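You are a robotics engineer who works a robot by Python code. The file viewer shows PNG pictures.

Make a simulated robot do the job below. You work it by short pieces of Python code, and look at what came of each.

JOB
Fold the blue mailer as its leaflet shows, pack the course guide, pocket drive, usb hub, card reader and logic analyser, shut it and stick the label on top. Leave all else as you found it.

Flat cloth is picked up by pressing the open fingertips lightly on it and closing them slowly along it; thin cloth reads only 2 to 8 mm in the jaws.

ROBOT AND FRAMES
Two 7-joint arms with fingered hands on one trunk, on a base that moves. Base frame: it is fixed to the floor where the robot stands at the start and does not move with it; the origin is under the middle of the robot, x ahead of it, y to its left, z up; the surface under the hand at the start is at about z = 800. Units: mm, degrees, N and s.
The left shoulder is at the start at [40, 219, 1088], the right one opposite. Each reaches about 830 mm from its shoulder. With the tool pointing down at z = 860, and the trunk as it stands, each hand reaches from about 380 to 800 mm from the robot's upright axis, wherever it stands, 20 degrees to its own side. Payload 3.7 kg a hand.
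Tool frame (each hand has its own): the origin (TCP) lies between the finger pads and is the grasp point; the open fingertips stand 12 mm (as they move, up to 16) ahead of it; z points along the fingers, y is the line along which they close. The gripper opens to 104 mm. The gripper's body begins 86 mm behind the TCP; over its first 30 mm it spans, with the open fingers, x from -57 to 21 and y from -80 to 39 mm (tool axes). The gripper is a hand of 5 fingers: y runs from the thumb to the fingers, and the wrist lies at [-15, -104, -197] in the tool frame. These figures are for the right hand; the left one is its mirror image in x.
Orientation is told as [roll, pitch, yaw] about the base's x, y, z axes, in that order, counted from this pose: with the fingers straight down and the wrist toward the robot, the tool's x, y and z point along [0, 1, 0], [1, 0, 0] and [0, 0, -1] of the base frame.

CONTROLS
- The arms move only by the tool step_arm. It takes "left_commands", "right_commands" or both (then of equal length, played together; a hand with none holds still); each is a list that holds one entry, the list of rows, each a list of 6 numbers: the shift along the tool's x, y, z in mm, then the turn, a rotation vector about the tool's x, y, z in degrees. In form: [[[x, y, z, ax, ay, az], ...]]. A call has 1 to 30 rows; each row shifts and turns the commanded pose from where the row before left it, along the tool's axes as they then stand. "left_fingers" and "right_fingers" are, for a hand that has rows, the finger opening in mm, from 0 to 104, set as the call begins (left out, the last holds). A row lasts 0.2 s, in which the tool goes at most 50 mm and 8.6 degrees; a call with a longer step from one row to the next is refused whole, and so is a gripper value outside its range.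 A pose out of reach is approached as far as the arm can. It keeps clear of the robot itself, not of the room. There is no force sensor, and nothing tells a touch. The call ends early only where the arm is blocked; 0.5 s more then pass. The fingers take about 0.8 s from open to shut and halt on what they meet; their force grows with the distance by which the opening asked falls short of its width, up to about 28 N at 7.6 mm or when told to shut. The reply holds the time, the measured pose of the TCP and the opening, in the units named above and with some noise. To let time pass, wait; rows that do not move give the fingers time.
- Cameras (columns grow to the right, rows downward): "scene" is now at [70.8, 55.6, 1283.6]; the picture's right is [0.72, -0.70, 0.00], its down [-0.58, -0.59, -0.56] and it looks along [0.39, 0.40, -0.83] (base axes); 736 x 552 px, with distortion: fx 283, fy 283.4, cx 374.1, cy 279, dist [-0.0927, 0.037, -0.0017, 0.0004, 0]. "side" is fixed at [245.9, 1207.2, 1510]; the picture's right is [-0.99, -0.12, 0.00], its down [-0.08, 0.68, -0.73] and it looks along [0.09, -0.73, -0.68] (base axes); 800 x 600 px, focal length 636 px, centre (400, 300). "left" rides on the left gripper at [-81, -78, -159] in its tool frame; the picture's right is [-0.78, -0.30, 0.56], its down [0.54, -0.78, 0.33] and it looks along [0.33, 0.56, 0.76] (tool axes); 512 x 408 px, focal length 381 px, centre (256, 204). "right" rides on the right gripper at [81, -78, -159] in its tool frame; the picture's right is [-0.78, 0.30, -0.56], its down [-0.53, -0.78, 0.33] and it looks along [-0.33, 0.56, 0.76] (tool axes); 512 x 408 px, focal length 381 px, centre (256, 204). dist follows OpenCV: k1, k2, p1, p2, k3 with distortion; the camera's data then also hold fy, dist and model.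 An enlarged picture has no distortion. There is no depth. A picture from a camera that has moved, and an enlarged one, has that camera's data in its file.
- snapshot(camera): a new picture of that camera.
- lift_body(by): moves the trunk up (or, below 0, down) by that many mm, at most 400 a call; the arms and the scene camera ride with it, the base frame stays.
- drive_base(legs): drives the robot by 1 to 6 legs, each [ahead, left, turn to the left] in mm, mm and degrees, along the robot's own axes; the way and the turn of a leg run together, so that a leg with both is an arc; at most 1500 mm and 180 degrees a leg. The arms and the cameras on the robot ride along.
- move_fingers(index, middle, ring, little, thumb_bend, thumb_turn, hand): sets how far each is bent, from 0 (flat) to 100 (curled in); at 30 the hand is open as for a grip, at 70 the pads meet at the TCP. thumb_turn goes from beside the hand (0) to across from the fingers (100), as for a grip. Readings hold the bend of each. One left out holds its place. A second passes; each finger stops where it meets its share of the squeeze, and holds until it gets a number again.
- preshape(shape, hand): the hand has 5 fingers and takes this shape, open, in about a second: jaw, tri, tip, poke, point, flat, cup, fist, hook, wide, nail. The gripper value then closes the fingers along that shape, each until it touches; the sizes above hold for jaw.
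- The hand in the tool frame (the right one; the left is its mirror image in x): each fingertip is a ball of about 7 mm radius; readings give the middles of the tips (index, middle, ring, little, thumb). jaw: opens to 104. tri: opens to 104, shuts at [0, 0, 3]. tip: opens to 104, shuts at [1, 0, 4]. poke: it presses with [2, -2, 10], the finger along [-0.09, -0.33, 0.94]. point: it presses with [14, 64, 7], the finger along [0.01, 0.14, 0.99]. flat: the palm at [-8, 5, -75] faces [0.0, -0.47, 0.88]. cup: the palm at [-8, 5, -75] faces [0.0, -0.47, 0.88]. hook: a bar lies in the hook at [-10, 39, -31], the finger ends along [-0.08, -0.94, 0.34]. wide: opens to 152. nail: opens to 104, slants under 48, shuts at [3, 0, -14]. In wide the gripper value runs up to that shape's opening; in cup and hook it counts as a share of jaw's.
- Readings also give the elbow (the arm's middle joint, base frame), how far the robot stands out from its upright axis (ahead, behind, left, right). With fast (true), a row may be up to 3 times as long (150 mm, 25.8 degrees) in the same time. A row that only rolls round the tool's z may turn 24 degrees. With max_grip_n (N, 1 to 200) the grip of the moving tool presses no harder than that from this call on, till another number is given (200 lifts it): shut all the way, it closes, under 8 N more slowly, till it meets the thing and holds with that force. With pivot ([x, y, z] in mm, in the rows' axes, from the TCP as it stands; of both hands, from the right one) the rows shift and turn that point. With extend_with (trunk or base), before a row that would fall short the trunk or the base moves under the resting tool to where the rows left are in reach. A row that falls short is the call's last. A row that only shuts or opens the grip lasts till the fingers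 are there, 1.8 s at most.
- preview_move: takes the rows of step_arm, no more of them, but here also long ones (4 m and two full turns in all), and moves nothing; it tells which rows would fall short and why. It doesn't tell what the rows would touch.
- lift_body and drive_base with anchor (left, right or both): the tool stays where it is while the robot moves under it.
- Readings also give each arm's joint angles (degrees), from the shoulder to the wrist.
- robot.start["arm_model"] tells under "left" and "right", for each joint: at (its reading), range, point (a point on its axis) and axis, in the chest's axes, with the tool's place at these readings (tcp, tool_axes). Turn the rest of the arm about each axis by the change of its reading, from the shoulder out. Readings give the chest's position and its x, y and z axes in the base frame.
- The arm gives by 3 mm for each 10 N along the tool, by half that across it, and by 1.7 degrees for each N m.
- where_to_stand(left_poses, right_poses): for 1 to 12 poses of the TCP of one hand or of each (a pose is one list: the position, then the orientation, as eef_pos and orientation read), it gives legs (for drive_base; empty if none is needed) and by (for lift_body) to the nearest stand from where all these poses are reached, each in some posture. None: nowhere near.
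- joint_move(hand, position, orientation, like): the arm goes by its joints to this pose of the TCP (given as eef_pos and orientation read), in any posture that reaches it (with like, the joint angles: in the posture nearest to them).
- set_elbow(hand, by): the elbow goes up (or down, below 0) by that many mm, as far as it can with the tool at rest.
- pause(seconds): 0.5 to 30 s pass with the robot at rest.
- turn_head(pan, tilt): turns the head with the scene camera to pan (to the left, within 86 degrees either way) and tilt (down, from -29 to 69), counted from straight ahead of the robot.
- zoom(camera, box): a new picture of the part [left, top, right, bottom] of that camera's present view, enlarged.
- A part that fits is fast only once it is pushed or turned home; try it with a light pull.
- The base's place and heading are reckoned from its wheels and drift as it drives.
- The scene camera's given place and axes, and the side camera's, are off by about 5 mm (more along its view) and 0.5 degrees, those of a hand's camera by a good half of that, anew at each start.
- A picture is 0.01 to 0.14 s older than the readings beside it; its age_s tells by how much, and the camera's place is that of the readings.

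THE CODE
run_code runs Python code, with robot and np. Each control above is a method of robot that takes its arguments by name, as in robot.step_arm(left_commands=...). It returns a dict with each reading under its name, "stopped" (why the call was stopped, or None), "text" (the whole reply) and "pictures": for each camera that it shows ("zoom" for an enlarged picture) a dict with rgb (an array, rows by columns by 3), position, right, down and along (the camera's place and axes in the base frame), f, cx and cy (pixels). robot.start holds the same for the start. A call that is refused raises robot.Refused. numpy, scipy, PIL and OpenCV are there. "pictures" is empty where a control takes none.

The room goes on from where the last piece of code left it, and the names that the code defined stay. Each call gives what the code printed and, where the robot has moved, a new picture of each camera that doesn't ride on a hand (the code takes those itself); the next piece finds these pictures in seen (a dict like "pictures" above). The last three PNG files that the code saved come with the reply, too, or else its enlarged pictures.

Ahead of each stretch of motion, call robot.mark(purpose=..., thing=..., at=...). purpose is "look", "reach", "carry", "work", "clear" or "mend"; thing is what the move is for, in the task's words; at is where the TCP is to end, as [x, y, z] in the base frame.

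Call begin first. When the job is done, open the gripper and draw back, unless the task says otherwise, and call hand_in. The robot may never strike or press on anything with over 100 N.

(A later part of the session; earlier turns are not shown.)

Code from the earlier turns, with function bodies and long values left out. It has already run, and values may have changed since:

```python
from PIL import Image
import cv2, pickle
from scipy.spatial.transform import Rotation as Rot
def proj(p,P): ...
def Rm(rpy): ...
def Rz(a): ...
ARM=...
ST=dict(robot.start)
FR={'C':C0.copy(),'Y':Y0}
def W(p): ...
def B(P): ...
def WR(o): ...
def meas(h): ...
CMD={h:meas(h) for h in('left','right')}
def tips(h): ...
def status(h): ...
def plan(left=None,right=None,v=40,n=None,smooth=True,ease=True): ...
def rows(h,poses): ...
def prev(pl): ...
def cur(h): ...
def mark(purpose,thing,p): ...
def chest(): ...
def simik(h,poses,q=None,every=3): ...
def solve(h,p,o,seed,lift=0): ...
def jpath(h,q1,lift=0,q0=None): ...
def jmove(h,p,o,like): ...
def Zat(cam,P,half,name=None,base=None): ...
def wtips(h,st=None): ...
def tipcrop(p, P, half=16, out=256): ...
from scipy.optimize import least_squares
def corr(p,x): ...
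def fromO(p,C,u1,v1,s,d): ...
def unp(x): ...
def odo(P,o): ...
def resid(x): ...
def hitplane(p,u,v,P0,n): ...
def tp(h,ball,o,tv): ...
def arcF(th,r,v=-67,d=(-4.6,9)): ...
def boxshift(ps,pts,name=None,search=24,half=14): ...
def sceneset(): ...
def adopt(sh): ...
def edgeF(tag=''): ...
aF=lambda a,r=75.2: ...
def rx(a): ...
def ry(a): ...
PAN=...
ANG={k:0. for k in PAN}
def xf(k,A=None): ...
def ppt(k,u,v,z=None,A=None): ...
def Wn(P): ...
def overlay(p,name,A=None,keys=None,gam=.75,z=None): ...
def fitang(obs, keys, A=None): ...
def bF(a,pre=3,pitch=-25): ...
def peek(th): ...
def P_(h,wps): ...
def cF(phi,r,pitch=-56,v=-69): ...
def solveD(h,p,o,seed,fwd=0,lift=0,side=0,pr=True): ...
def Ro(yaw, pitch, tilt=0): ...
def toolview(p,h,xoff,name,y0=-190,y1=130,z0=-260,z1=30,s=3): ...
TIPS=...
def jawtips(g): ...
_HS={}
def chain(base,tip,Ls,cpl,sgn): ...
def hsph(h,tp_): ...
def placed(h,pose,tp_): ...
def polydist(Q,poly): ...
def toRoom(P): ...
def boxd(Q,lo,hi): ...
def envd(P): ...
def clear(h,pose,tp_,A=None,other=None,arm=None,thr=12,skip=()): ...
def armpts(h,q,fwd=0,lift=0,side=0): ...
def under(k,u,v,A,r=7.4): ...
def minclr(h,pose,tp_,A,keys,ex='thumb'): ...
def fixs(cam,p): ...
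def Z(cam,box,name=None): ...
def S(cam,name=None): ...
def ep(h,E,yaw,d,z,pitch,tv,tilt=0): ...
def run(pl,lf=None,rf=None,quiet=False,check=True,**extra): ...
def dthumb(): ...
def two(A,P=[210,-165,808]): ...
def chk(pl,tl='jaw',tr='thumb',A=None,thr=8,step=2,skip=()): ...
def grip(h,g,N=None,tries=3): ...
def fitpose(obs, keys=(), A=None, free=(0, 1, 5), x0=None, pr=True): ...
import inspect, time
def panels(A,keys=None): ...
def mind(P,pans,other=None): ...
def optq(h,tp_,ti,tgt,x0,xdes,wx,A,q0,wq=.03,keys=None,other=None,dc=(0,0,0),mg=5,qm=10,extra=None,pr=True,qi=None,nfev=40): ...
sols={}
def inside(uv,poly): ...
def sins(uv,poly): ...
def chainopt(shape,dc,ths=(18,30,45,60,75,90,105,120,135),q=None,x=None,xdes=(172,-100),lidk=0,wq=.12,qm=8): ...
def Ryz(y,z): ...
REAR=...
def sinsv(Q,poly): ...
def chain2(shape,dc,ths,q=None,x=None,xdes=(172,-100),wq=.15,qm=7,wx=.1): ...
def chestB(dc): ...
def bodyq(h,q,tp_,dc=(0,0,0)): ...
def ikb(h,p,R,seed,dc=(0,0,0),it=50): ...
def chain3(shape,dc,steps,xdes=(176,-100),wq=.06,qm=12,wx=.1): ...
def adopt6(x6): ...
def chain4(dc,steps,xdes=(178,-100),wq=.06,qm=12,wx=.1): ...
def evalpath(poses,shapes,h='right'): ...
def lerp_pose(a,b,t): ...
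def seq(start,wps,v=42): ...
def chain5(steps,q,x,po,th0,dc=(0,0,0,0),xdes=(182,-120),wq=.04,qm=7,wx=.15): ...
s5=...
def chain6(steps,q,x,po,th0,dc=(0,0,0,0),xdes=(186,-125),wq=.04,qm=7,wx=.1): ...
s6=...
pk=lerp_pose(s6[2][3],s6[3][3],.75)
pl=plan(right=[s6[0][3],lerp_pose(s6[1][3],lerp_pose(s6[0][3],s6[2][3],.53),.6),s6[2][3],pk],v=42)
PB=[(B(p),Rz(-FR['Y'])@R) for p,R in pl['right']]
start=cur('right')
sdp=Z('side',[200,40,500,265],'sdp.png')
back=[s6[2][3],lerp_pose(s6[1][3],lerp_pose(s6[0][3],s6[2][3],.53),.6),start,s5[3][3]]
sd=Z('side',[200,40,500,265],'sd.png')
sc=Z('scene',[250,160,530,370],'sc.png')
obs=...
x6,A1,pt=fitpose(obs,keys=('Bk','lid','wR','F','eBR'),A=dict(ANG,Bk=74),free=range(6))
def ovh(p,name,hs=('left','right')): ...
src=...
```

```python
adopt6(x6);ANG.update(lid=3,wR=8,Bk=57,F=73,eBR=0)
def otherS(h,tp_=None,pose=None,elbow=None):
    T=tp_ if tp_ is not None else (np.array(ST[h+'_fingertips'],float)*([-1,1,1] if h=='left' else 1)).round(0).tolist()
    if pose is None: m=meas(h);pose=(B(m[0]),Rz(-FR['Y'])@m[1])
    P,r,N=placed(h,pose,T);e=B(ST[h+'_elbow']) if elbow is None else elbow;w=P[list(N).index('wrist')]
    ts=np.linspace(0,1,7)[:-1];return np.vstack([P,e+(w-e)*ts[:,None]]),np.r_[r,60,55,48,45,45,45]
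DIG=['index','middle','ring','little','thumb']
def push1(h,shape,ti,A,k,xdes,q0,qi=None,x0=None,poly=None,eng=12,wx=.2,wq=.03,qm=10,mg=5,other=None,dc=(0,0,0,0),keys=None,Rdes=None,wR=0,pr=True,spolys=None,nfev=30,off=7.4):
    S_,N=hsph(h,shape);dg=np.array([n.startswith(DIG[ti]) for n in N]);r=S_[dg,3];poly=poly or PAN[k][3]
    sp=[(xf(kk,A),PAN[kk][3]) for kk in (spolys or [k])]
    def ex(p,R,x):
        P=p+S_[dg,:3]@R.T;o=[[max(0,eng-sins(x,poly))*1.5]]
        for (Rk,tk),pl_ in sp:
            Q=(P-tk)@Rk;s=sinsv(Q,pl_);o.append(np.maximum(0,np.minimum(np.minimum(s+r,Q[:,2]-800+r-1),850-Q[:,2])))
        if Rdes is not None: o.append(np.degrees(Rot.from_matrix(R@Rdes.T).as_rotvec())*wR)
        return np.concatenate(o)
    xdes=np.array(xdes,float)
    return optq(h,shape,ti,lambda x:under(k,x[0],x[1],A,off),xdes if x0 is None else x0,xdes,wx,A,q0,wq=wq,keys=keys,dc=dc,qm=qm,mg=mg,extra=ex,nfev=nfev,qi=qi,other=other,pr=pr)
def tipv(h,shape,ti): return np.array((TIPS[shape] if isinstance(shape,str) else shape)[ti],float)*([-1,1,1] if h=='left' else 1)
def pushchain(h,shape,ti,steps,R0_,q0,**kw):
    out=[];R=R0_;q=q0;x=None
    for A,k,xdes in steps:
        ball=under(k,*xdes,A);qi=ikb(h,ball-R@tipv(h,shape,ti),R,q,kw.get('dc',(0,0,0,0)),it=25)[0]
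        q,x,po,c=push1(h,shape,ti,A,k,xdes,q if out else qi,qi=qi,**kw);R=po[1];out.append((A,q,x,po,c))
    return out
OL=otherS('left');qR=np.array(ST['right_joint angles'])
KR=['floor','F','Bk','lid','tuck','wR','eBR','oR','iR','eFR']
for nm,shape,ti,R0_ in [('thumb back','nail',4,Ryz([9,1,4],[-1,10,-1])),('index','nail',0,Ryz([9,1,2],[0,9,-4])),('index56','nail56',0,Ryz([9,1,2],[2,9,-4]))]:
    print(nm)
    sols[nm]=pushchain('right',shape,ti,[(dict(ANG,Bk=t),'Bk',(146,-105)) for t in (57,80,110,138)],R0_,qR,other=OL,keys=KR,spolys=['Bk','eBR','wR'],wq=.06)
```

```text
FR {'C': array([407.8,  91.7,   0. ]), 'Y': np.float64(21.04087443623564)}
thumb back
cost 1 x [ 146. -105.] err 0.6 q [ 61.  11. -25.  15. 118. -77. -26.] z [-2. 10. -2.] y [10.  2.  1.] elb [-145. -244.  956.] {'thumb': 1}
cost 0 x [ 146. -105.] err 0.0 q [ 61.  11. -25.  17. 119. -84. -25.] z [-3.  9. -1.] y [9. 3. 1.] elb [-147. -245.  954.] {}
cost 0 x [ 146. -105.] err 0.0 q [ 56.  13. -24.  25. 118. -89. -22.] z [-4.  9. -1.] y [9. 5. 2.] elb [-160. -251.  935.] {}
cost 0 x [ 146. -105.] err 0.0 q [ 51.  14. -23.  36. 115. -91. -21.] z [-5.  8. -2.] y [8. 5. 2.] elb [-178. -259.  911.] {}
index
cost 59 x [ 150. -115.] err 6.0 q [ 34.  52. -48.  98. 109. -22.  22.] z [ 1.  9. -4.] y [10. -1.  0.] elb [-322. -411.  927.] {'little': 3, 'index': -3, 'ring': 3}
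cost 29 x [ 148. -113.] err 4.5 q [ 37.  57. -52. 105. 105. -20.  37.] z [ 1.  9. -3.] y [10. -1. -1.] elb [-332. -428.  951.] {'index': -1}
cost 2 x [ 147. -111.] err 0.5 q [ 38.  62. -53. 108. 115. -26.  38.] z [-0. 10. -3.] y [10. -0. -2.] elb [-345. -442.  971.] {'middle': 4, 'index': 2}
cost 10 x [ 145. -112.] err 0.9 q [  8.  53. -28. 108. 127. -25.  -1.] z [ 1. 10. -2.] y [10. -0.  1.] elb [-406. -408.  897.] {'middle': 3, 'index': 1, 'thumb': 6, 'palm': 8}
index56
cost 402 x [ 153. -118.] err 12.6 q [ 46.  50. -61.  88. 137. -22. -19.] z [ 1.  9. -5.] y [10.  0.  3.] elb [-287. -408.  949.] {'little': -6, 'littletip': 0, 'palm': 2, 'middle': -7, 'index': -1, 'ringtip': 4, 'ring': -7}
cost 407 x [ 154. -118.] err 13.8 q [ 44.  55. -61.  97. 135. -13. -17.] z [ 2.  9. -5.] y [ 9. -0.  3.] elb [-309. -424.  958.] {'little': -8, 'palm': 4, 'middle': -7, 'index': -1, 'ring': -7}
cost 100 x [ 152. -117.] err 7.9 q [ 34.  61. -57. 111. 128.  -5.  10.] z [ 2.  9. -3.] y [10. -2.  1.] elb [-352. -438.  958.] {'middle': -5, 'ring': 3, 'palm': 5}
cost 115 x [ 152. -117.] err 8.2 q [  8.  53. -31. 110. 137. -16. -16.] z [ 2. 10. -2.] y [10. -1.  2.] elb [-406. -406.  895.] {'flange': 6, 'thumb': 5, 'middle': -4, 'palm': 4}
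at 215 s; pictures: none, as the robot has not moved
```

```python
A0=dict(ANG,Bk=67)
for nm,shape,ti,R0_ in [('ear thumb','nail',4,Ryz([9,1,3],[-1,8,-5])),('ear index','nail',0,Ryz([9,1,2],[0,7,-7]))]:
    print(nm)
    sols[nm]=pushchain('right',shape,ti,[(dict(A0,eBR=t),'eBR',(128,-178)) for t in (0,25,50,75,100,120,140)],R0_,sols['thumb back'][0][1],other=OL,keys=KR,wq=.05,eng=18)
A0=dict(A0,eBR=75)
for nm,shape,ti,R0_ in [('fear thumb','nail',4,Rm([0,-20,60])),('fear thumb0','nail',4,Rm([25,0,0])),('fear index','nail',0,Rm([0,0,60]))]:
    print(nm)
    sols[nm]=pushchain('right',shape,ti,[(dict(A0,eFR=t),'eFR',(-128,-178)) for t in (0,25,50,75,100,120,140)],R0_,sols['ear index'][-1][1],other=OL,keys=KR,wq=.05,eng=18)
```

```text
ear thumb
cost 2 x [ 128. -178.] err 0.7 q [ 59.  21. -28.  28. 104. -77. -12.] z [-2.  9. -4.] y [10.  2. -1.] elb [-168. -293.  954.] {'thumb': 0}
cost 0 x [ 128. -178.] err 0.0 q [ 59.  22. -28.  30. 105. -83. -11.] z [-3.  9. -4.] y [ 9.  3. -1.] elb [-170. -296.  952.] {}
cost 0 x [ 128. -178.] err 0.0 q [ 58.  21. -28.  32. 107. -88. -11.] z [-4.  8. -3.] y [ 9.  4. -1.] elb [-170. -292.  948.] {}
cost 0 x [ 128. -178.] err 0.0 q [ 58.  19. -29.  34. 108. -91. -10.] z [-5.  8. -3.] y [ 9.  5. -1.] elb [-168. -283.  943.] {}
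cost 0 x [ 128. -178.] err 0.0 q [ 55.  16. -26.  32. 112. -91.  -7.] z [-5.  8. -1.] y [ 9.  5. -1.] elb [-170. -269.  929.] {}
cost 1 x [ 127. -176.] err 0.1 q [ 45.  18. -22.  46. 114. -80.  -2.] z [-4.  9. -1.] y [ 9.  4. -0.] elb [-203. -275.  891.] {}
cost 1 x [ 126. -174.] err 0.2 q [ 38.  23. -25.  63. 115. -61.   3.] z [-2. 10. -1.] y [10.  2. -0.] elb [-242. -298.  869.] {}
ear index
cost 3 x [ 132. -180.] err 0.5 q [ 46.  44. -34.  73. 104. -77.  16.] z [-3.  8. -5.] y [ 9.  2. -3.] elb [-264. -388.  938.] {'index': 1}
cost 0 x [ 128. -178.] err 0.0 q [ 46.  45. -33.  76. 106. -80.  15.] z [-4.  8. -5.] y [ 9.  3. -3.] elb [-271. -394.  941.] {}
cost 0 x [ 128. -178.] err 0.0 q [ 45.  46. -33.  79. 108. -83.  15.] z [-5.  7. -5.] y [ 9.  4. -3.] elb [-273. -396.  942.] {}
cost 0 x [ 128. -178.] err 0.0 q [ 45.  45. -34.  80. 109. -84.  15.] z [-5.  7. -5.] y [ 9.  4. -3.] elb [-271. -393.  939.] {}
cost 0 x [ 128. -178.] err 0.0 q [ 45.  43. -34.  81. 110. -84.  15.] z [-5.  7. -5.] y [ 8.  5. -3.] elb [-265. -386.  934.] {}
cost 0 x [ 128. -178.] err 0.0 q [ 45.  41. -35.  81. 109. -83.  15.] z [-5.  7. -5.] y [ 8.  5. -2.] elb [-259. -377.  928.] {}
cost 0 x [ 128. -178.] err 0.0 q [ 45.  39. -36.  80. 108. -81.  15.] z [-5.  7. -4.] y [ 8.  5. -2.] elb [-252. -368.  922.] {}
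fear thumb
cost 1 x [-130. -179.] err 0.3 q [ 12.  65. -20. 134.  87. -47. -44.] z [ 4.  2. -9.] y [2. 9. 3.] elb [-406. -445.  958.] {}
cost 0 x [-128. -178.] err 0.0 q [ 14.  62. -20. 132.  86. -45. -45.] z [ 5.  2. -9.] y [2. 9. 4.] elb [-399. -439.  945.] {}
cost 0 x [-128. -178.] err 0.0 q [ 15.  59. -21. 130.  85. -43. -45.] z [ 5.  3. -8.] y [2. 9. 4.] elb [-390. -429.  930.] {}
cost 0 x [-128. -178.] err 0.0 q [ 16.  54. -22. 128.  84. -41. -46.] z [ 5.  3. -8.] y [2. 8. 5.] elb [-381. -417.  913.] {}
cost 0 x [-128. -178.] err 0.0 q [ 17.  51. -23. 128.  84. -39. -46.] z [ 5.  4. -7.] y [2. 8. 6.] elb [-373. -405.  898.] {}
cost 0 x [-128. -178.] err 0.0 q [ 17.  48. -24. 127.  85. -39. -45.] z [ 5.  5. -7.] y [2. 8. 6.] elb [-369. -396.  889.] {}
cost 0 x [-128. -178.] err 0.0 q [ 17.  46. -24. 126.  90. -39. -42.] z [ 4.  5. -7.] y [3. 7. 7.] elb [-366. -389.  881.] {}
fear thumb0
cost 3 x [-132. -180.] err 0.8 q [ 19.  81. -37. 135.  47. -22.  42.] z [ 3.  4. -9.] y [9. 3. 4.] elb [-422. -470. 1035.] {'thumb': 0}
cost 0 x [-128. -178.] err 0.0 q [ 20.  76. -37. 131.  46. -21.  42.] z [ 3.  4. -8.] y [8. 3. 5.] elb [-412. -465. 1015.] {}
cost 0 x [-128. -178.] err 0.0 q [ 21.  72. -37. 129.  45. -20.  42.] z [ 4.  5. -8.] y [8. 2. 5.] elb [-401. -459.  994.] {}
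cost 0 x [-128. -178.] err 0.0 q [ 22.  67. -37. 127.  45. -19.  41.] z [ 4.  5. -8.] y [8. 2. 6.] elb [-389. -450.  973.] {}
cost 0 x [-128. -178.] err 0.0 q [ 23.  63. -38. 126.  44. -18.  41.] z [ 4.  6. -7.] y [8. 2. 6.] elb [-379. -441.  954.] {}
cost 0 x [-128. -178.] err 0.0 q [ 23.  61. -39. 126.  44. -18.  42.] z [ 4.  6. -7.] y [8. 2. 6.] elb [-374. -434.  943.] {}
cost 0 x [-128. -178.] err 0.0 q [ 22.  59. -40. 127.  45. -18.  42.] z [ 3.  7. -7.] y [8. 2. 6.] elb [-372. -430.  936.] {}
fear index
cost 0 x [-128. -178.] err 0.1 q [ 15.  83. -21. 134.  88. -55. -42.] z [  3.  -2. -10.] y [ 3.  9. -1.] elb [-429. -473. 1054.] {}
cost 0 x [-128. -178.] err 0.0 q [ 16.  81. -21. 132.  86. -53. -43.] z [ 3. -1. -9.] y [ 3.  9. -0.] elb [-425. -471. 1042.] {}
cost 0 x [-128. -178.] err 0.0 q [ 16.  78. -21. 131.  85. -50. -44.] z [ 4. -1. -9.] y [3. 9. 0.] elb [-419. -468. 1023.] {}
cost 0 x [-128. -178.] err 0.1 q [ 15.  73. -22. 128.  87. -47. -44.] z [ 4.  0. -9.] y [3. 9. 2.] elb [-413. -462. 1001.] {}
cost 0 x [-128. -178.] err 0.0 q [ 15.  69. -23. 127.  89. -45. -43.] z [ 4.  1. -9.] y [4. 9. 3.] elb [-408. -454.  980.] {}
cost 0 x [-128. -178.] err 0.0 q [ 14.  66. -23. 126.  91. -44. -41.] z [ 3.  2. -9.] y [4. 9. 3.] elb [-405. -448.  965.] {}
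cost 0 x [-128. -178.] err 0.0 q [ 14.  65. -24. 126.  95. -45. -39.] z [ 2.  3. -9.] y [4. 8. 4.] elb [-403. -444.  955.] {}
at 215 s; pictures: none, as the robot has not moved
```

```python
def freeopt(h,shape,A,pose,q0,other=None,keys=None,mg=8,qm=10,wp=.15,wR=.4,dc=(0,0,0,0),pr=True):
    pans=panels(A,keys);lo,hi=ARM[h]['rng'].T;qi=ikb(h,pose[0],pose[1],q0,dc,it=25)[0]
    def f(q,full=False):
        p,R,P,r,N=bodyq(h,q,shape,dc);d=mind(P,pans,other)-r;pen=np.maximum(0,mg-d)
        if full: return p,R,{str(n):round(float(d[N==n].min())) for n in set(N[pen>2])},P
        return np.r_[(p-pose[0])*wp,np.degrees(Rot.from_matrix(R@pose[1].T).as_rotvec())*wR,pen*.7,np.maximum(0,qm-np.minimum(q-lo,hi-q))*.6,(q-q0)*.01]
    s=least_squares(f,qi,max_nfev=25,diff_step=1e-4);p,R,col,P=f(s.x,True)
    if pr: print('p',np.round(p),'moved',np.round(p-pose[0]),'q',np.round(s.x),'z',np.round(R[:,2]*10),'y',np.round(R[:,1]*10),'elb',np.round(P[-6]),col)
    return (p,R),s.x
def showpath(h,poses,shapes,As,other=None,thr=5,skip=()):
    for i,po in enumerate(poses):
        sh=shapes[i] if isinstance(shapes,list) and isinstance(shapes[0],(str,)) else shapes;A=As[i] if isinstance(As,list) else As
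        c=clear(h,po,sh,A,thr=thr,skip=skip)
        if other is not None:
            P,r,N=placed(h,po,sh);d=(np.linalg.norm(P[:,None]-other[0][None],axis=2)-other[1]).min(1)-r
            if d.min()<15: c['OTHER:'+N[d.argmin()]]=round(d.min())
        if c: print(i,np.round(po[0]),c)
def pathB(h,wps,start=None,**kw):
    old=CMD[h]
    if start is not None: CMD[h]=(W(start[0]),WR(start[1]))
    pl=plan(**{h:wps},**kw);CMD[h]=old
    return [(B(p),Rz(-FR['Y'])@R) for p,R in pl[h]]
BW=pushchain('right','nail',4,[(dict(ANG,Bk=t,lid=min(3,131-t)),'Bk',(148,-103)) for t in (54,75,95,112,127,140)],Ryz([9,1,3],[-1,10,-2]),qR,other=OL,keys=KR,spolys=['Bk','eBR','wR'],wq=.08,qm=14,Rdes=Ryz([9,2,2.5],[-2,10,-2]),wR=.1)
s0=cur('right');e0=BW[0][3];TR=[];q=qR
for t,out,sh in((.06,22,'nail56'),(.2,45,'nail56'),(.4,62,'nail'),(.6,62,'nail'),(.8,45,'nail')):
    po=lerp_pose(s0,e0,t);po=(po[0]+[5,-out,0],po[1]);po,q=freeopt('right',sh,dict(ANG,Bk=57 if t>.1 else 65),po,q,other=OL,keys=KR,mg=8 if t>.1 else 2,qm=12);TR.append(po)
PT=pathB('right',TR+[e0],v=46);print(len(PT))
showpath('right',PT,['nail56']*3+['nail']*30,dict(ANG,Bk=57),OL,thr=6)
```

```text
cost 3 x [ 147. -102.] err 1.1 q [ 58.  13. -29.  21. 121. -73. -23.] z [-2. 10. -2.] y [10.  2.  1.] elb [-155. -251.  943.] {'thumb': 0}
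cost 0 x [ 147. -103.] err 0.0 q [ 57.  14. -28.  26. 123. -78. -26.] z [-3.  9. -2.] y [9. 3. 2.] elb [-160. -257.  938.] {}
cost 1 x [ 147. -103.] err 0.0 q [ 55.  15. -27.  31. 124. -81. -25.] z [-3.  9. -1.] y [9. 4. 3.] elb [-169. -262.  927.] {}
cost 1 x [ 147. -103.] err 0.0 q [ 51.  17. -27.  37. 125. -82. -24.] z [-4.  9. -1.] y [9. 4. 3.] elb [-182. -269.  912.] {}
cost 1 x [ 147. -103.] err 0.0 q [ 47.  19. -27.  44. 125. -81. -23.] z [-4.  9. -2.] y [9. 4. 3.] elb [-198. -278.  899.] {}
cost 1 x [ 147. -103.] err 0.0 q [ 44.  21. -27.  51. 124. -78. -21.] z [-4.  9. -2.] y [9. 4. 3.] elb [-214. -289.  888.] {}
p [ 111. -134.  920.] moved [ 3. -0. -1.] q [  60.   23.  -43.   30.  152. -103. -137.] z [ 4.  9. -2.] y [-6.  4.  7.] elb [-172. -300.  954.] {}
p [ 123. -156.  911.] moved [ 3. -2. -1.] q [  59.   18.  -17.   21.  130. -106. -117.] z [ 3.  9. -3.] y [-3.  4.  9.] elb [-162. -281.  952.] {}
p [ 141. -176.  904.] moved [ 3. -9.  7.] q [  62.   20.  -30.   14.  141.  -99. -100.] z [ 2.  9. -4.] y [1. 3. 9.] elb [-158. -288.  967.] {}
p [ 166. -162.  885.] moved [10.  1.  1.] q [ 63.  19. -44.  14. 152. -87. -79.] z [ 1.  9. -4.] y [5. 3. 8.] elb [-156. -281.  965.] {}
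p [ 179. -139.  867.] moved [ 6.  2. -3.] q [ 63.  17. -47.  14. 149. -79. -55.] z [-1. 10. -3.] y [8. 2. 5.] elb [-152. -270.  962.] {}
17
0 [ 107. -127.  923.] {'wR:thumb': -5, 'wR:thumbtip': 1}
1 [ 115. -140.  918.] {'wR:thumbtip': -3, 'wR:thumb': 2}
6 [ 143. -176.  903.] {'wR:indextip': 5}
7 [ 152. -174.  897.] {'wR:index': -8, 'wR:indextip': -4}
8 [ 160. -167.  890.] {'wR:index': 2}
14 [ 184. -110.  858.] {'eBR:thumb': 6}
15 [185. -98. 856.] {'eBR:thumb': 4, 'Bk:thumb': 5, 'Bk:thumbtip': 5}
16 [186. -92. 855.] {'Bk:thumb': 4, 'eBR:thumb': 4, 'Bk:thumbtip': 5}
at 215 s; pictures: none, as the robot has not moved
```

```python
TR=[];q=qR
for t,out in((.06,20),(.2,48),(.36,72),(.5,80),(.65,70),(.82,44)):
    po=lerp_pose(s0,e0,t);po=(po[0]+[3,-out,0],po[1]);po,q=freeopt('right','nail',dict(ANG,Bk=57 if t>.1 else 60),po,q,other=OL,keys=KR,mg=10 if t>.1 else 2,qm=12);TR.append(po)
PT=pathB('right',TR+[e0],v=46);print(len(PT))
showpath('right',PT,'nail',dict(ANG,Bk=57),OL,thr=6);print('--');showpath('right',PT[2:],'nail',dict(ANG,Bk=63),OL,thr=3)
PP=pathB('right',[s[3] for s in BW[1:]],start=e0,v=26);print(len(PP))
prev(P_('right',PT+PP))
```

```text
p [ 106. -132.  922.] moved [-0.  0.  0.] q [  59.   23.  -42.   32.  152. -103. -135.] z [ 3.  9. -2.] y [-5.  4.  8.] elb [-174. -301.  949.] {}
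p [ 123. -158.  915.] moved [ 4. -1.  4.] q [  61.   21.  -38.   21.  149. -103. -121.] z [ 3.  9. -3.] y [-3.  4.  9.] elb [-164. -294.  961.] {}
p [ 138. -179.  904.] moved [ 5. -1.  4.] q [  63.   21.  -39.   14.  150. -100. -105.] z [ 2.  9. -4.] y [1. 4. 9.] elb [-159. -292.  970.] {}
p [ 124. -198.  903.] moved [-21. -16.  12.] q [ 63.  23. -42.  14. 150. -99. -88.] z [ 1.  9. -4.] y [3. 3. 9.] elb [-164. -303.  972.] {}
p [ 166. -173.  874.] moved [ 8. -4. -6.] q [ 62.  20. -44.  14. 151. -85. -74.] z [ 1.  9. -4.] y [6. 3. 7.] elb [-159. -287.  963.] {}
p [ 182. -138.  865.] moved [ 9.  2. -3.] q [ 63.  17. -50.  14. 150. -77. -53.] z [-1. 10. -3.] y [9. 2. 5.] elb [-151. -269.  964.] {}
18
0 [ 101. -122.  924.] {'wR:thumb': -5, 'wR:thumbtip': -1}
6 [ 135. -184.  903.] {'eBR:thumbtip': 5, 'eBR:thumb': 6}
7 [ 127. -195.  903.] {'eBR:thumbtip': 5}
8 [ 126. -198.  901.] {'wR:indextip': 4}
9 [ 145. -189.  888.] {'eBR:thumbtip': 1, 'eBR:thumb': 4, 'wR:index': 4}
16 [186. -97. 856.] {'Bk:thumb': 5, 'eBR:thumb': 5, 'Bk:thumbtip': 6}
17 [186. -92. 855.] {'Bk:thumb': 4, 'eBR:thumb': 4, 'Bk:thumbtip': 5}
--
0 [ 116. -148.  918.] {'wR:ring': 0, 'wR:little': 2}
1 [ 123. -159.  915.] {'wR:ring': 0}
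2 [ 132. -168.  910.] {'wR:ring': 2, 'wR:middle': 3}
3 [ 138. -175.  905.] {'wR:indextip': 2}
4 [ 135. -184.  903.] {'wR:indextip': -4, 'wR:index': -2}
5 [ 127. -195.  903.] {'wR:indextip': -5, 'wR:index': -3}
6 [ 126. -198.  901.] {'wR:index': -6, 'wR:indextip': -4}
7
every row is in reach
right fingertips at the last pose, as now bent (base frame): [[547.0, 68.0, 877.0], [551.0, 14.0, 866.0], [560.0, 7.0, 851.0], [567.0, 2.0, 842.0], [501.0, 18.0, 858.0]]
at 215 s; pictures: scene, side
```

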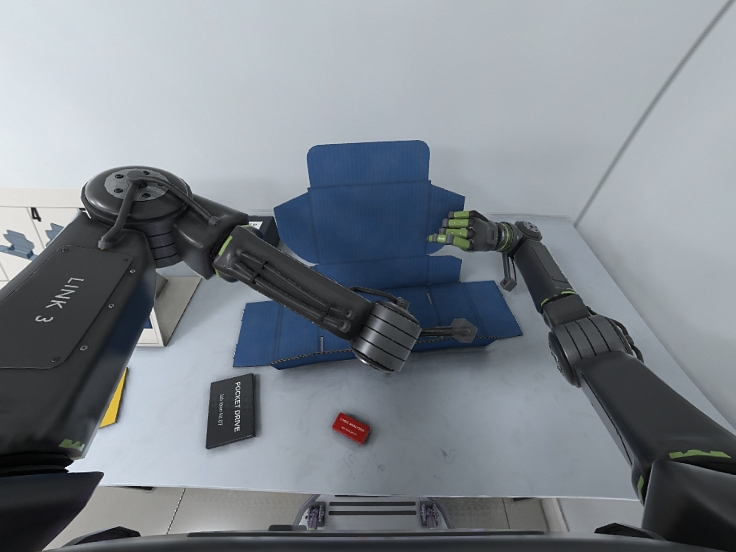

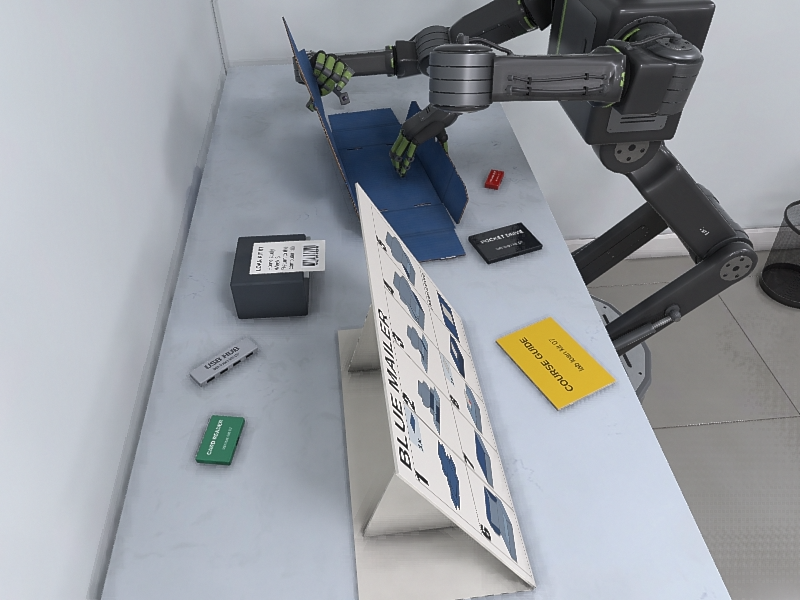

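```python
def rollchain(Bks=(55,62)):
    q=qR.copy();out=[];S_,N=hsph('right','nail');th_=np.array([n.startswith('thumb') for n in N])
    A=dict(ANG,Bk=Bks[0]);A2=dict(ANG,Bk=Bks[1]);Rk,tk=xf('Bk',A);p2=panels(A2,['wR','eBR','lid'])
    for roll,xd in ((-18,(200,-165,20)),(3,(205,-175,20)),(22,(205,-175,20)),(40,(200,-165,20)),(56,(180,-140,18)),(70,(160,-120,14))):
        def ex(p,R,x):
            P=p+S_[:,:3]@R.T;Q=(P[th_]-tk)@Rk;s=sinsv(Q,REAR);r=S_[th_,3];ro=np.degrees(np.arctan2(R[2,0],R[2,1]))
            d=np.min([polydist((P-t)@Rr,PAN[k][3]) for k,Rr,t in p2],axis=0)-S_[:,3]
            return np.r_[np.maximum(0,np.minimum(s+r,Q[:,2]-800+r+2))*1.,(ro-roll)*.6,np.maximum(0,5-d)*.7]
        print(roll,end=' ')
        q,x,po,c=optq('right','nail',4,lambda x:under('lid',x[0],x[1],A,x[2]),np.array(xd,float),np.array(xd),.1,A,q,wq=.06,keys=KR,qm=12,mg=5,extra=ex,nfev=30,other=OL)
        out.append(po)
    return out
TR=rollchain()
PT=pathB('right',TR+[e0],v=46);print(len(PT))
showpath('right',PT,'nail',dict(ANG,Bk=55),OL,thr=3);print('--');showpath('right',PT,'nail',dict(ANG,Bk=62),OL,thr=3)
for p in PT: print(np.round(p[0]),end='')
```

```text
-18 cost 2 x [ 197. -170.   12.] err 0.1 q [  48.   19.  -13.   40.  142.  -89. -115.] z [ 5.  9. -1.] y [-2.  2.  9.] elb [-197. -284.  904.] {}
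3 cost 1 x [ 205. -175.   20.] err 0.0 q [ 50.  18. -13.  35. 146. -81. -99.] z [ 5.  9. -1.] y [ 1.  0. 10.] elb [-189. -280.  910.] {}
22 cost 1 x [ 205. -175.   20.] err 0.0 q [ 52.  18. -15.  31. 146. -76. -82.] z [ 4.  9. -1.] y [ 4. -1.  9.] elb [-183. -281.  919.] {}
40 cost 1 x [ 200. -165.   20.] err 0.0 q [ 54.  18. -20.  28. 145. -71. -66.] z [ 2. 10. -1.] y [ 6. -1.  8.] elb [-176. -279.  927.] {}
56 cost 1 x [ 180. -140.   18.] err 0.0 q [ 56.  17. -27.  26. 141. -70. -50.] z [ 1. 10. -1.] y [8. 0. 6.] elb [-169. -273.  935.] {}
70 cost 0 x [ 160. -120.   14.] err 0.0 q [ 58.  16. -34.  24. 137. -70. -37.] z [-1. 10. -2.] y [9. 1. 3.] elb [-162. -267.  941.] {}
19
0 [ 103. -119.  929.] {'wR:thumb': -8, 'wR:thumbtip': -6}
1 [ 112. -130.  934.] {'wR:thumb': -5, 'wR:thumbtip': -1}
2 [ 123. -143.  939.] {'wR:thumb': 2}
17 [187. -96. 859.] {'Bk:thumb': 2, 'eBR:thumb': 2}
18 [186. -92. 855.] {'Bk:thumb': 1, 'Bk:thumbtip': 2, 'eBR:thumb': 2}
--
0 [ 103. -119.  929.] {'wR:thumb': -2}
[ 103. -119.  929.][ 112. -130.  934.][ 123. -143.  939.][ 135. -153.  944.][ 147. -161.  947.][ 159. -168.  950.][ 170. -173.  952.][ 179. -177.  951.][ 186. -179.  949.][ 192. -181.  947.][ 198. -179.  942.][ 203. -173.  934.][ 205. -162.  924.][ 204. -146.  910.][ 201. -132.  896.][ 196. -119.  881.][ 191. -105.  868.][187. -96. 859.][186. -92. 855.]
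at 215 s; pictures: none, as the robot has not moved
```

```python
PA=pathB('right',TR+[e0]+[s[3] for s in BW[1:3]],v=48)
PP=pathB('right',[s[3] for s in BW[3:]],start=BW[2][3],v=20,ease=False)
print(len(PA),len(PP))
mark('mend','blue mailer: set the back wall crease deeper',BW[-1][3][0])
run(P_('right',PA+PP),rf=104)
status('left')
sdp=Z('side',[200,40,500,265],'sdp.png');sc=Z('scene',[250,160,530,370],'sc.png');hr=S('right','hr.png')
```

```text
20 3
right: tcp[ 90.2 -81.  869. ] rpy[ 78.4 -15.8  26.2] d(meas-cmd)[ 1.3 -0.8  2.8] dang[ 0.2 -0.2  0.3] gap 91.4 q[ 45.  23. -31.  50. 128. -78. -23.] elbow[-213. -290.  901.]
   index [139.6 -54.9 884.8] mid [ 107.8 -125.4  868.8] thumb [  44.5 -100.2  858. ] | tool [0.3, 58.0, 1.6] [3.4, -50.6, 2.3]
left: tcp[-72.   -4.5 817.2] rpy[-0.4  2.5 -4.4] d(meas-cmd)[ 0.9 -1.5  9.2] dang[-0.5 -1.5 -0. ] gap 67.0 q[  96.    8. -110.  121.   54.  -87.  122.] elbow[ -50.  269. 1117.]
   index [-34.6 -14.2 811.6] mid [-30.8   3.4 812.1] thumb [-114.2   -1.3  816.1] | tool [-6.7, 38.3, 4.0] [0.0, -42.2, 2.9]
at 220 s; pictures: scene, side, sdp.png, sc.png, hr.png
```

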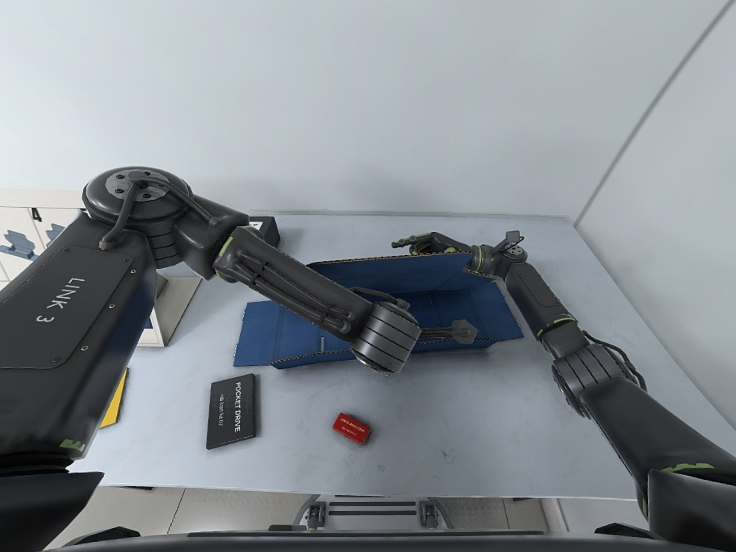

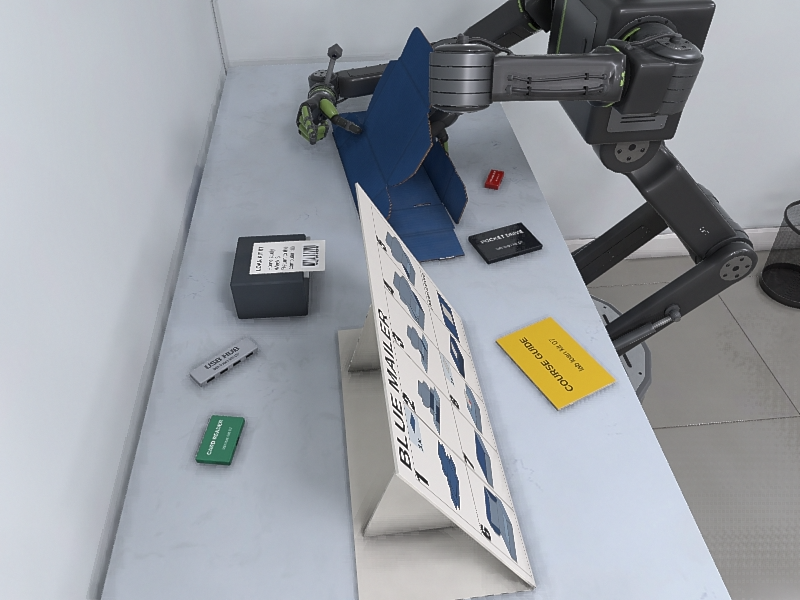

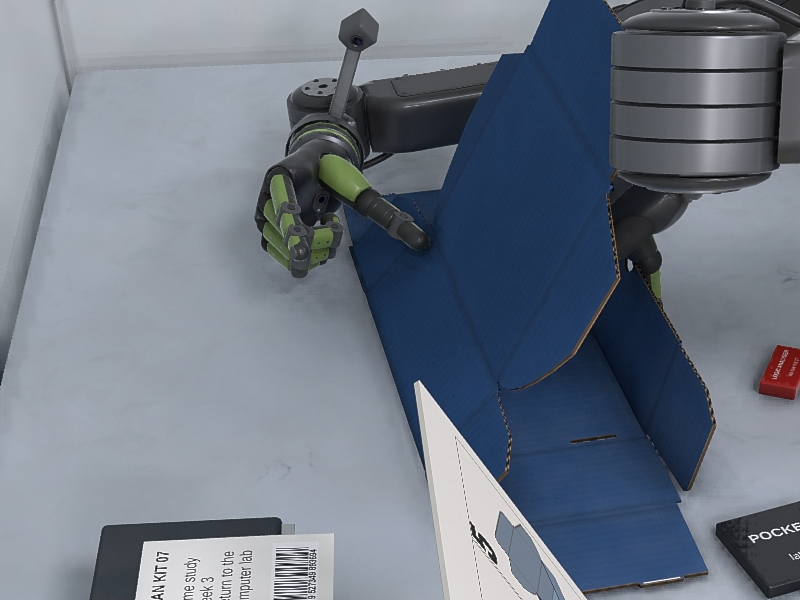

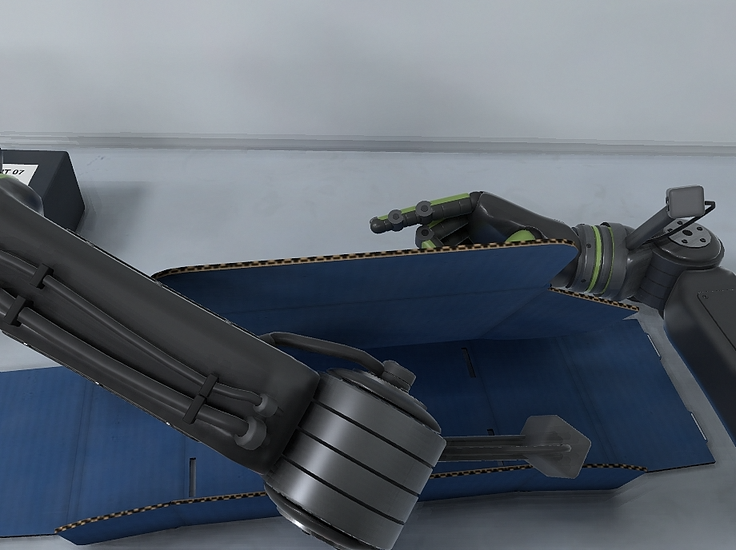

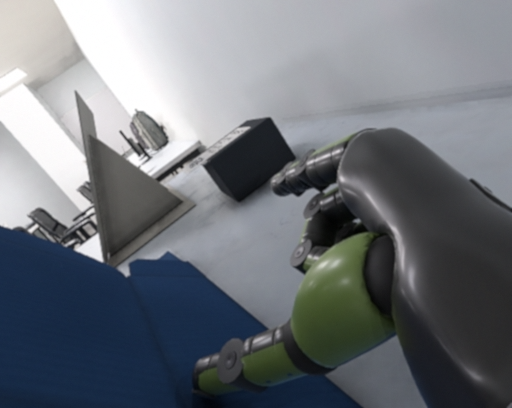

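```python
def rotpose(po,k,A0,A1):
    R0_,t0_=xf(k,A0);R1,t1=xf(k,A1);T=R1@R0_.T;return T@(po[0]-t0_)+t1,T@po[1]
e=BW[-1][3];d=under('Bk',147,-103,dict(ANG,Bk=147))-under('Bk',147,-103,dict(ANG,Bk=140));print(d)
run(P_('right',[(e[0]+d*.5,e[1]),(e[0]+d,e[1])]))
sdp=Z('side',[200,40,500,265],'sdp.png')
t=tips('right')[4];print('wall',np.degrees(np.arctan2(t[2]-801.5,t[0]-81.3)+np.arcsin(8.4/np.hypot(t[2]-801.5,t[0]-81.3))))
last=lerp_pose(BW[0][3],BW[1][3],.2)
mark('clear','blue mailer: back wall',last[0])
run(plan(right=[s[3] for s in BW[:0:-1]]+[last],v=30))
sd=Z('side',[200,40,500,265],'sd.png');sc=Z('scene',[250,160,530,370],'sc.png')
```

```text
[-5.6  0.  -5.8]
right: tcp[ 85.7 -81.7 867.6] rpy[ 78.6 -15.4  26.3] d(meas-cmd)[ 2.4 -1.5  7.2] dang[0.2 0.2 0.4] gap 94.7 q[ 44.  23. -31.  52. 128. -78. -22.] elbow[-217. -293.  895.]
   index [135.1 -55.5 883. ] mid [ 103.4 -126.1  867.3] thumb [  32.1 -104.5  857.7] | tool [0.3, 58.0, 1.6] [6.4, -58.7, 2.0]
wall 137.6771195423026
right: tcp[181.4 -94.2 860.3] rpy[80.6 -8.  13. ] d(meas-cmd)[ 0.4 -3.   1. ] dang[ 0.4 -0.1  0.1] gap 96.4 q[ 60.  13. -30.  19. 124. -75. -26.] elbow[-151. -248.  950.]
   index [237.  -79.7 868.4] mid [ 188.6 -141.4  858.9] thumb [ 123.9 -105.2  851.4] | tool [0.3, 58.0, 1.6] [-0.3, -59.1, 2.2]
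at 226 s; pictures: scene, side, sdp.png, sd.png, sc.png
```

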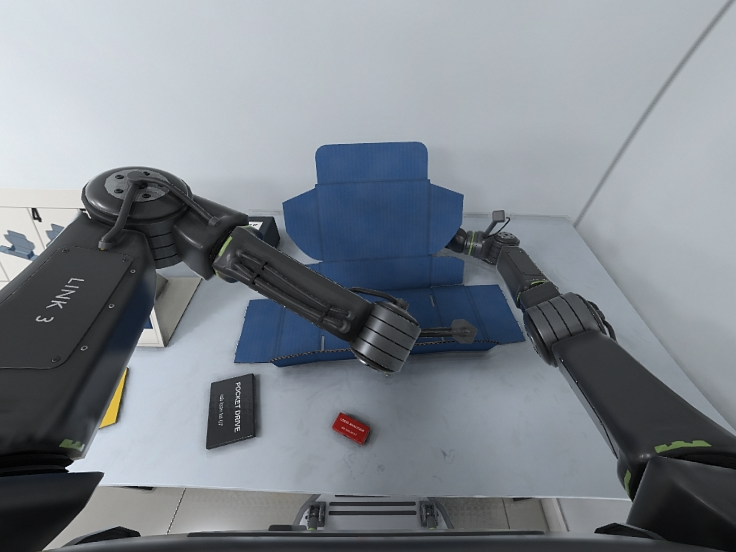

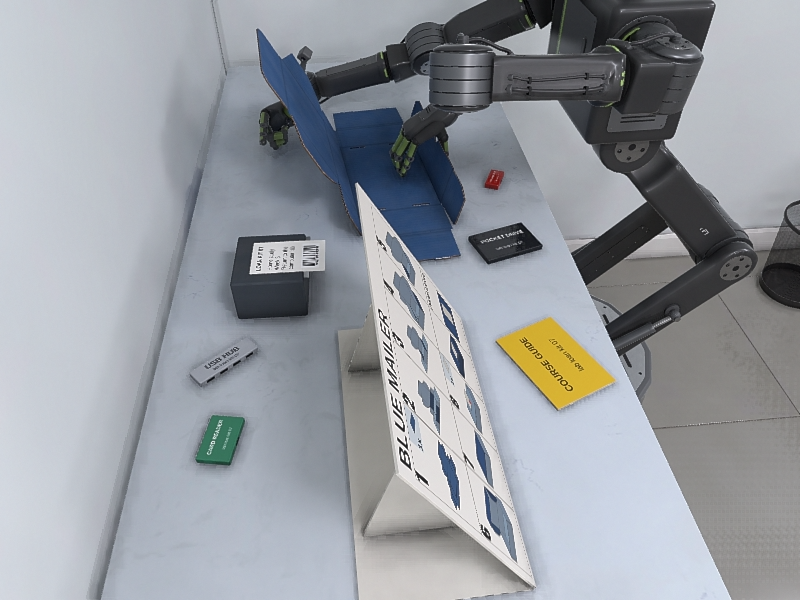

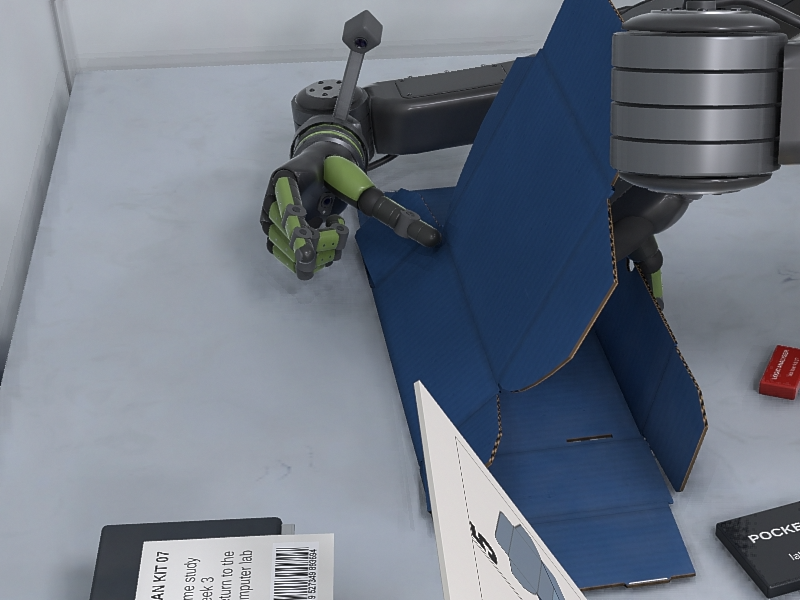

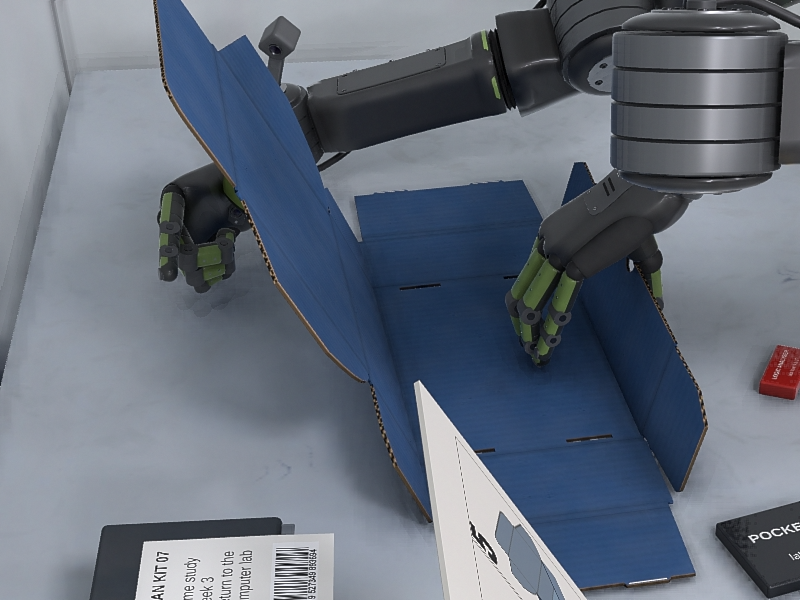

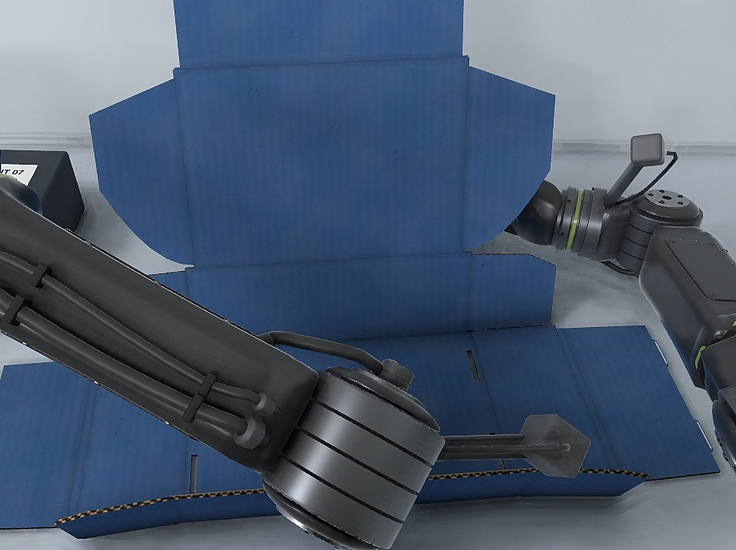

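```python
obs=[(sd,(567,441),'floor',(-26,120)),(sd,(612,436),'floor',(-60,120)),(sd,(695,574),'iL',(-75.7,287.3)),(sd,(354,196),'iR',(75.7,-287.3)),(sd,(523,180),'iR',(-75.7,-287.3)),(sd,(399,289),'floor',(60,-120)),(sd,(440,285),'floor',(26,-120)),
(sd,(707,425),'eFL',(-142,200.5)),(sd,(245,35),'wR',(287,-184)),(sd,(366,382),'lid',(158.7,114.5)),
(sc,(174,69),'lid',(316.5,114.5)),(sc,(468,56),'lid',(316.5,-114.5)),(sc,(555,96),'wR',(287,-184)),(sc,(89,115),'wL',(287,184)),(sc,(720,473),'iR',(-75.7,-287.3)),(sc,(645,326),'iR',(75.7,-287.3)),(sc,(4,366),'iL',(75.7,287.3)),
(sc,(469,351),'floor',(60,-120)),(sc,(479,381),'floor',(26,-120)),(sc,(194,454),'floor',(-26,120)),(sc,(649,475),'eFR',(-142,-200.5)),(sc,(55,523),'eFL',(-142,200.5)),(sc,(556,267),'eBR',(142,-200.5)),(sc,(192,265),'lid',(158.7,114.5)),(sc,(466,251),'lid',(158.7,-114.5))]
x6,A1,pt=fitpose(obs,keys=('Bk','lid','wR','F','eBR'),A=dict(ANG,Bk=64),free=range(6))
obs=[(sdp,(567,441),'floor',(-26,120)),(sdp,(612,436),'floor',(-60,120)),(sdp,(695,574),'iL',(-75.7,287.3)),
(sdp,(617,280),'wL',(287,184)),(sdp,(570,358),'wL',(227,184)),(sdp,(499,391),'lid',(158.7,114.5)),(sdp,(402,189),'eBR',(142,-200.5)),(sdp,(540,52),'lid',(316.5,-114.5))]
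fitpose(obs,keys=('Bk','lid'),A=dict(ANG,Bk=132,lid=-5),free=(),x0=x6)
```

```text
pose [-1.5 -2.9  1.   0.2 -0.3 -2.2] {'Bk': 62.9, 'lid': -0.0, 'wR': 14.4, 'F': 72.9, 'eBR': 1.4} res [-0.6 -0.1  0.1 -0.3  0.9  1.  -0.9 -0.2 -1.7  0.4 -0.3 -1.  -0.1 -1.2 -0.8  0.7 -0.3 -0.4 -1.5 -3.9  0.6  1.7 -0.5  2.9  0.5  0.2 -0.  -0.5  0.7 -0.1  0.6
 -0.2 -1.   0.3  0.3 -0.3 -0.9  0.4 -1.1  0.5  0.5  1.1 -2.2 -0.9  1.1 -1.3  2.7  1.7 -4.4  1. ]
pose [-1.5 -2.9  1.   0.2 -0.3 -2.2] {'Bk': 135.9, 'lid': -15.0} res [-0.6 -0.1  0.1 -0.3  0.9  1.  -0.3  0.2 -1.7 -0.9 -2.8 -5.8  6.7  4.8  1.4 -0.6]
at 226 s; pictures: none, as the robot has not moved
```

```python
adopt6(x6);ANG.update(lid=0,wR=14,Bk=63,F=73,eBR=0)
OL=otherS('left');qR=np.array(ST['right_joint angles']);status('right')
EB=pushchain('right','nail',4,[(dict(ANG,eBR=t,Bk=b),'eBR',(110,-180)) for t,b in ((-8,63),(20,70),(50,69),(80,65),(105,62),(128,60),(150,59))],Ryz([9,1,3],[-1,8,-5]),qR,other=OL,keys=KR,wq=.05,eng=17,mg=6,wx=.25)
for s in EB: print(np.round(s[3][0]),np.round(s[3][0]+s[3][1]@tipv('right','nail',4)))
print('index')
EI=pushchain('right','nail',0,[(dict(ANG,eBR=t,Bk=b),'eBR',(110,-180)) for t,b in ((-8,63),(20,70),(50,69),(80,65),(105,62),(128,60),(150,59))],Ryz([9,1,0],[0,7,-7]),qR,other=OL,keys=KR,wq=.05,eng=17,mg=6,wx=.25)
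```

```text
FR {'C': array([407.4,  88.5,   0. ]), 'Y': np.float64(18.796960539174048)}
right: tcp[186.3 -84.1 860.3] rpy[80.6 -8.  15.2] d(meas-cmd)[ 0.5 -3.   1. ] dang[ 0.4 -0.1  0.1] gap 96.4 q[ 60.  13. -30.  19. 124. -75. -26.] elbow[-140. -251.  950.]
   index [241.3 -67.4 868.4] mid [ 195.4 -130.9  858.9] thumb [129.4 -97.3 851.4] | tool [0.3, 58.0, 1.6] [-0.3, -59.1, 2.2]
cost 8 x [ 112. -184.] err 2.5 q [ 62.  20. -29.  18. 110. -81. -33.] z [-3.  9. -5.] y [9. 4. 1.] elb [-144. -288.  967.] {'thumb': -1}
cost 0 x [ 110. -180.] err 0.0 q [ 61.  20. -29.  20. 111. -90. -31.] z [-4.  8. -4.] y [9. 5. 1.] elb [-146. -289.  963.] {}
cost 0 x [ 110. -180.] err 0.0 q [ 60.  18. -29.  21. 112. -96. -29.] z [-5.  8. -3.] y [8. 6. 1.] elb [-146. -282.  958.] {}
cost 0 x [ 110. -180.] err 0.0 q [ 54.  18. -26.  29. 116. -95. -21.] z [-6.  8. -2.] y [8. 6. 1.] elb [-160. -278.  930.] {}
cost 1 x [ 111. -174.] err 0.4 q [ 53.  17. -27.  33. 115. -91. -14.] z [-5.  8. -1.] y [8. 6. 0.] elb [-163. -273.  923.] {}
cost 3 x [ 110. -175.] err 0.3 q [ 39.  22. -22.  58. 113. -71.  -4.] z [-3.  9. -2.] y [9. 3. 0.] elb [-217. -296.  875.] {}
cost 2 x [ 111. -177.] err 0.2 q [ 34.  30. -31.  73. 118. -46.   0.] z [-1. 10. -2.] y [10.  1.  1.] elb [-252. -331.  870.] {}
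[ 168. -163.  829.] [ 113. -182.  820.]
[ 133. -153.  839.] [  81. -180.  832.]
[ 105. -133.  849.] [  57. -167.  842.]
[  94. -110.  857.] [  45. -142.  850.]
[100. -88. 853.] [  50. -119.  852.]
[113. -82. 852.] [ 56. -99. 849.]
[126. -79. 848.] [ 67. -82. 844.]
index
cost 6 x [ 112. -184.] err 1.2 q [ 44.  50. -41.  77. 114. -68.  52.] z [-2. 10. -1.] y [ 7.  0. -7.] elb [-271. -415.  948.] {'index': 0}
cost 0 x [ 110. -180.] err 0.0 q [ 43.  52. -41.  80. 116. -72.  52.] z [-3. 10. -1.] y [ 7.  1. -7.] elb [-280. -424.  955.] {}
cost 0 x [ 110. -180.] err 0.0 q [ 43.  54. -41.  83. 118. -75.  52.] z [-3.  9. -1.] y [ 7.  2. -7.] elb [-284. -427.  958.] {}
cost 0 x [ 110. -180.] err 0.0 q [ 43.  52. -41.  85. 119. -76.  52.] z [-4.  9. -1.] y [ 7.  2. -7.] elb [-280. -423.  954.] {}
cost 0 x [ 110. -180.] err 0.0 q [ 43.  50. -42.  86. 119. -75.  52.] z [-4.  9. -1.] y [ 7.  3. -7.] elb [-271. -414.  947.] {}
cost 0 x [ 110. -180.] err 0.0 q [ 44.  47. -42.  85. 119. -73.  52.] z [-4.  9. -0.] y [ 7.  3. -7.] elb [-262. -404.  938.] {}
cost 0 x [ 110. -180.] err 0.0 q [ 44.  44. -43.  84. 118. -71.  52.] z [-4.  9. -0.] y [ 7.  3. -7.] elb [-254. -393.  930.] {}
at 226 s; pictures: none, as the robot has not moved
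```

```python
w0=EB[0][3];w0=(w0[0]+[2,0,3],w0[1])
mid=lerp_pose(cur('right'),w0,.6);mid=(mid[0]+[5,0,2],mid[1])
P1=pathB('right',[mid,w0],v=40);showpath('right',P1,'nail',ANG,OL,thr=4)
P2=pathB('right',[s[3] for s in EB[1:]],start=w0,v=36);print(len(P1),len(P2))
showpath('right',P2,'nail',dict(ANG,Bk=63),OL,thr=6,skip=('eBR',))
mark('work','blue mailer: fold the right back ear in',P2[-1][0])
run(P_('right',P1+P2))
sdp=Z('side',[280,60,460,195],'sdp.png');sc=Z('scene',[380,220,540,340],'sc.png');hr=S('right','hr.png')
```

```text
3 12
5 [ 99. -93. 854.] {'Bk:middle': 5}
right: tcp[124.  -78.4 847.1] rpy[79.  -3.5  5.2] d(meas-cmd)[-1.7  0.4 -0.8] dang[ 0.4 -0.1  0.2] gap 92.8 q[ 35.  30. -32.  72. 120. -46.  -1.] elbow[-252. -332.  874.]
   index [181.5 -71.5 850.6] mid [ 124.6 -126.1  847.3] thumb [ 65.1 -81.7 842.8] | tool [0.3, 58.0, 1.6] [-0.3, -59.1, 2.2]
at 231 s; pictures: scene, side, sdp.png, sc.png, hr.png
```

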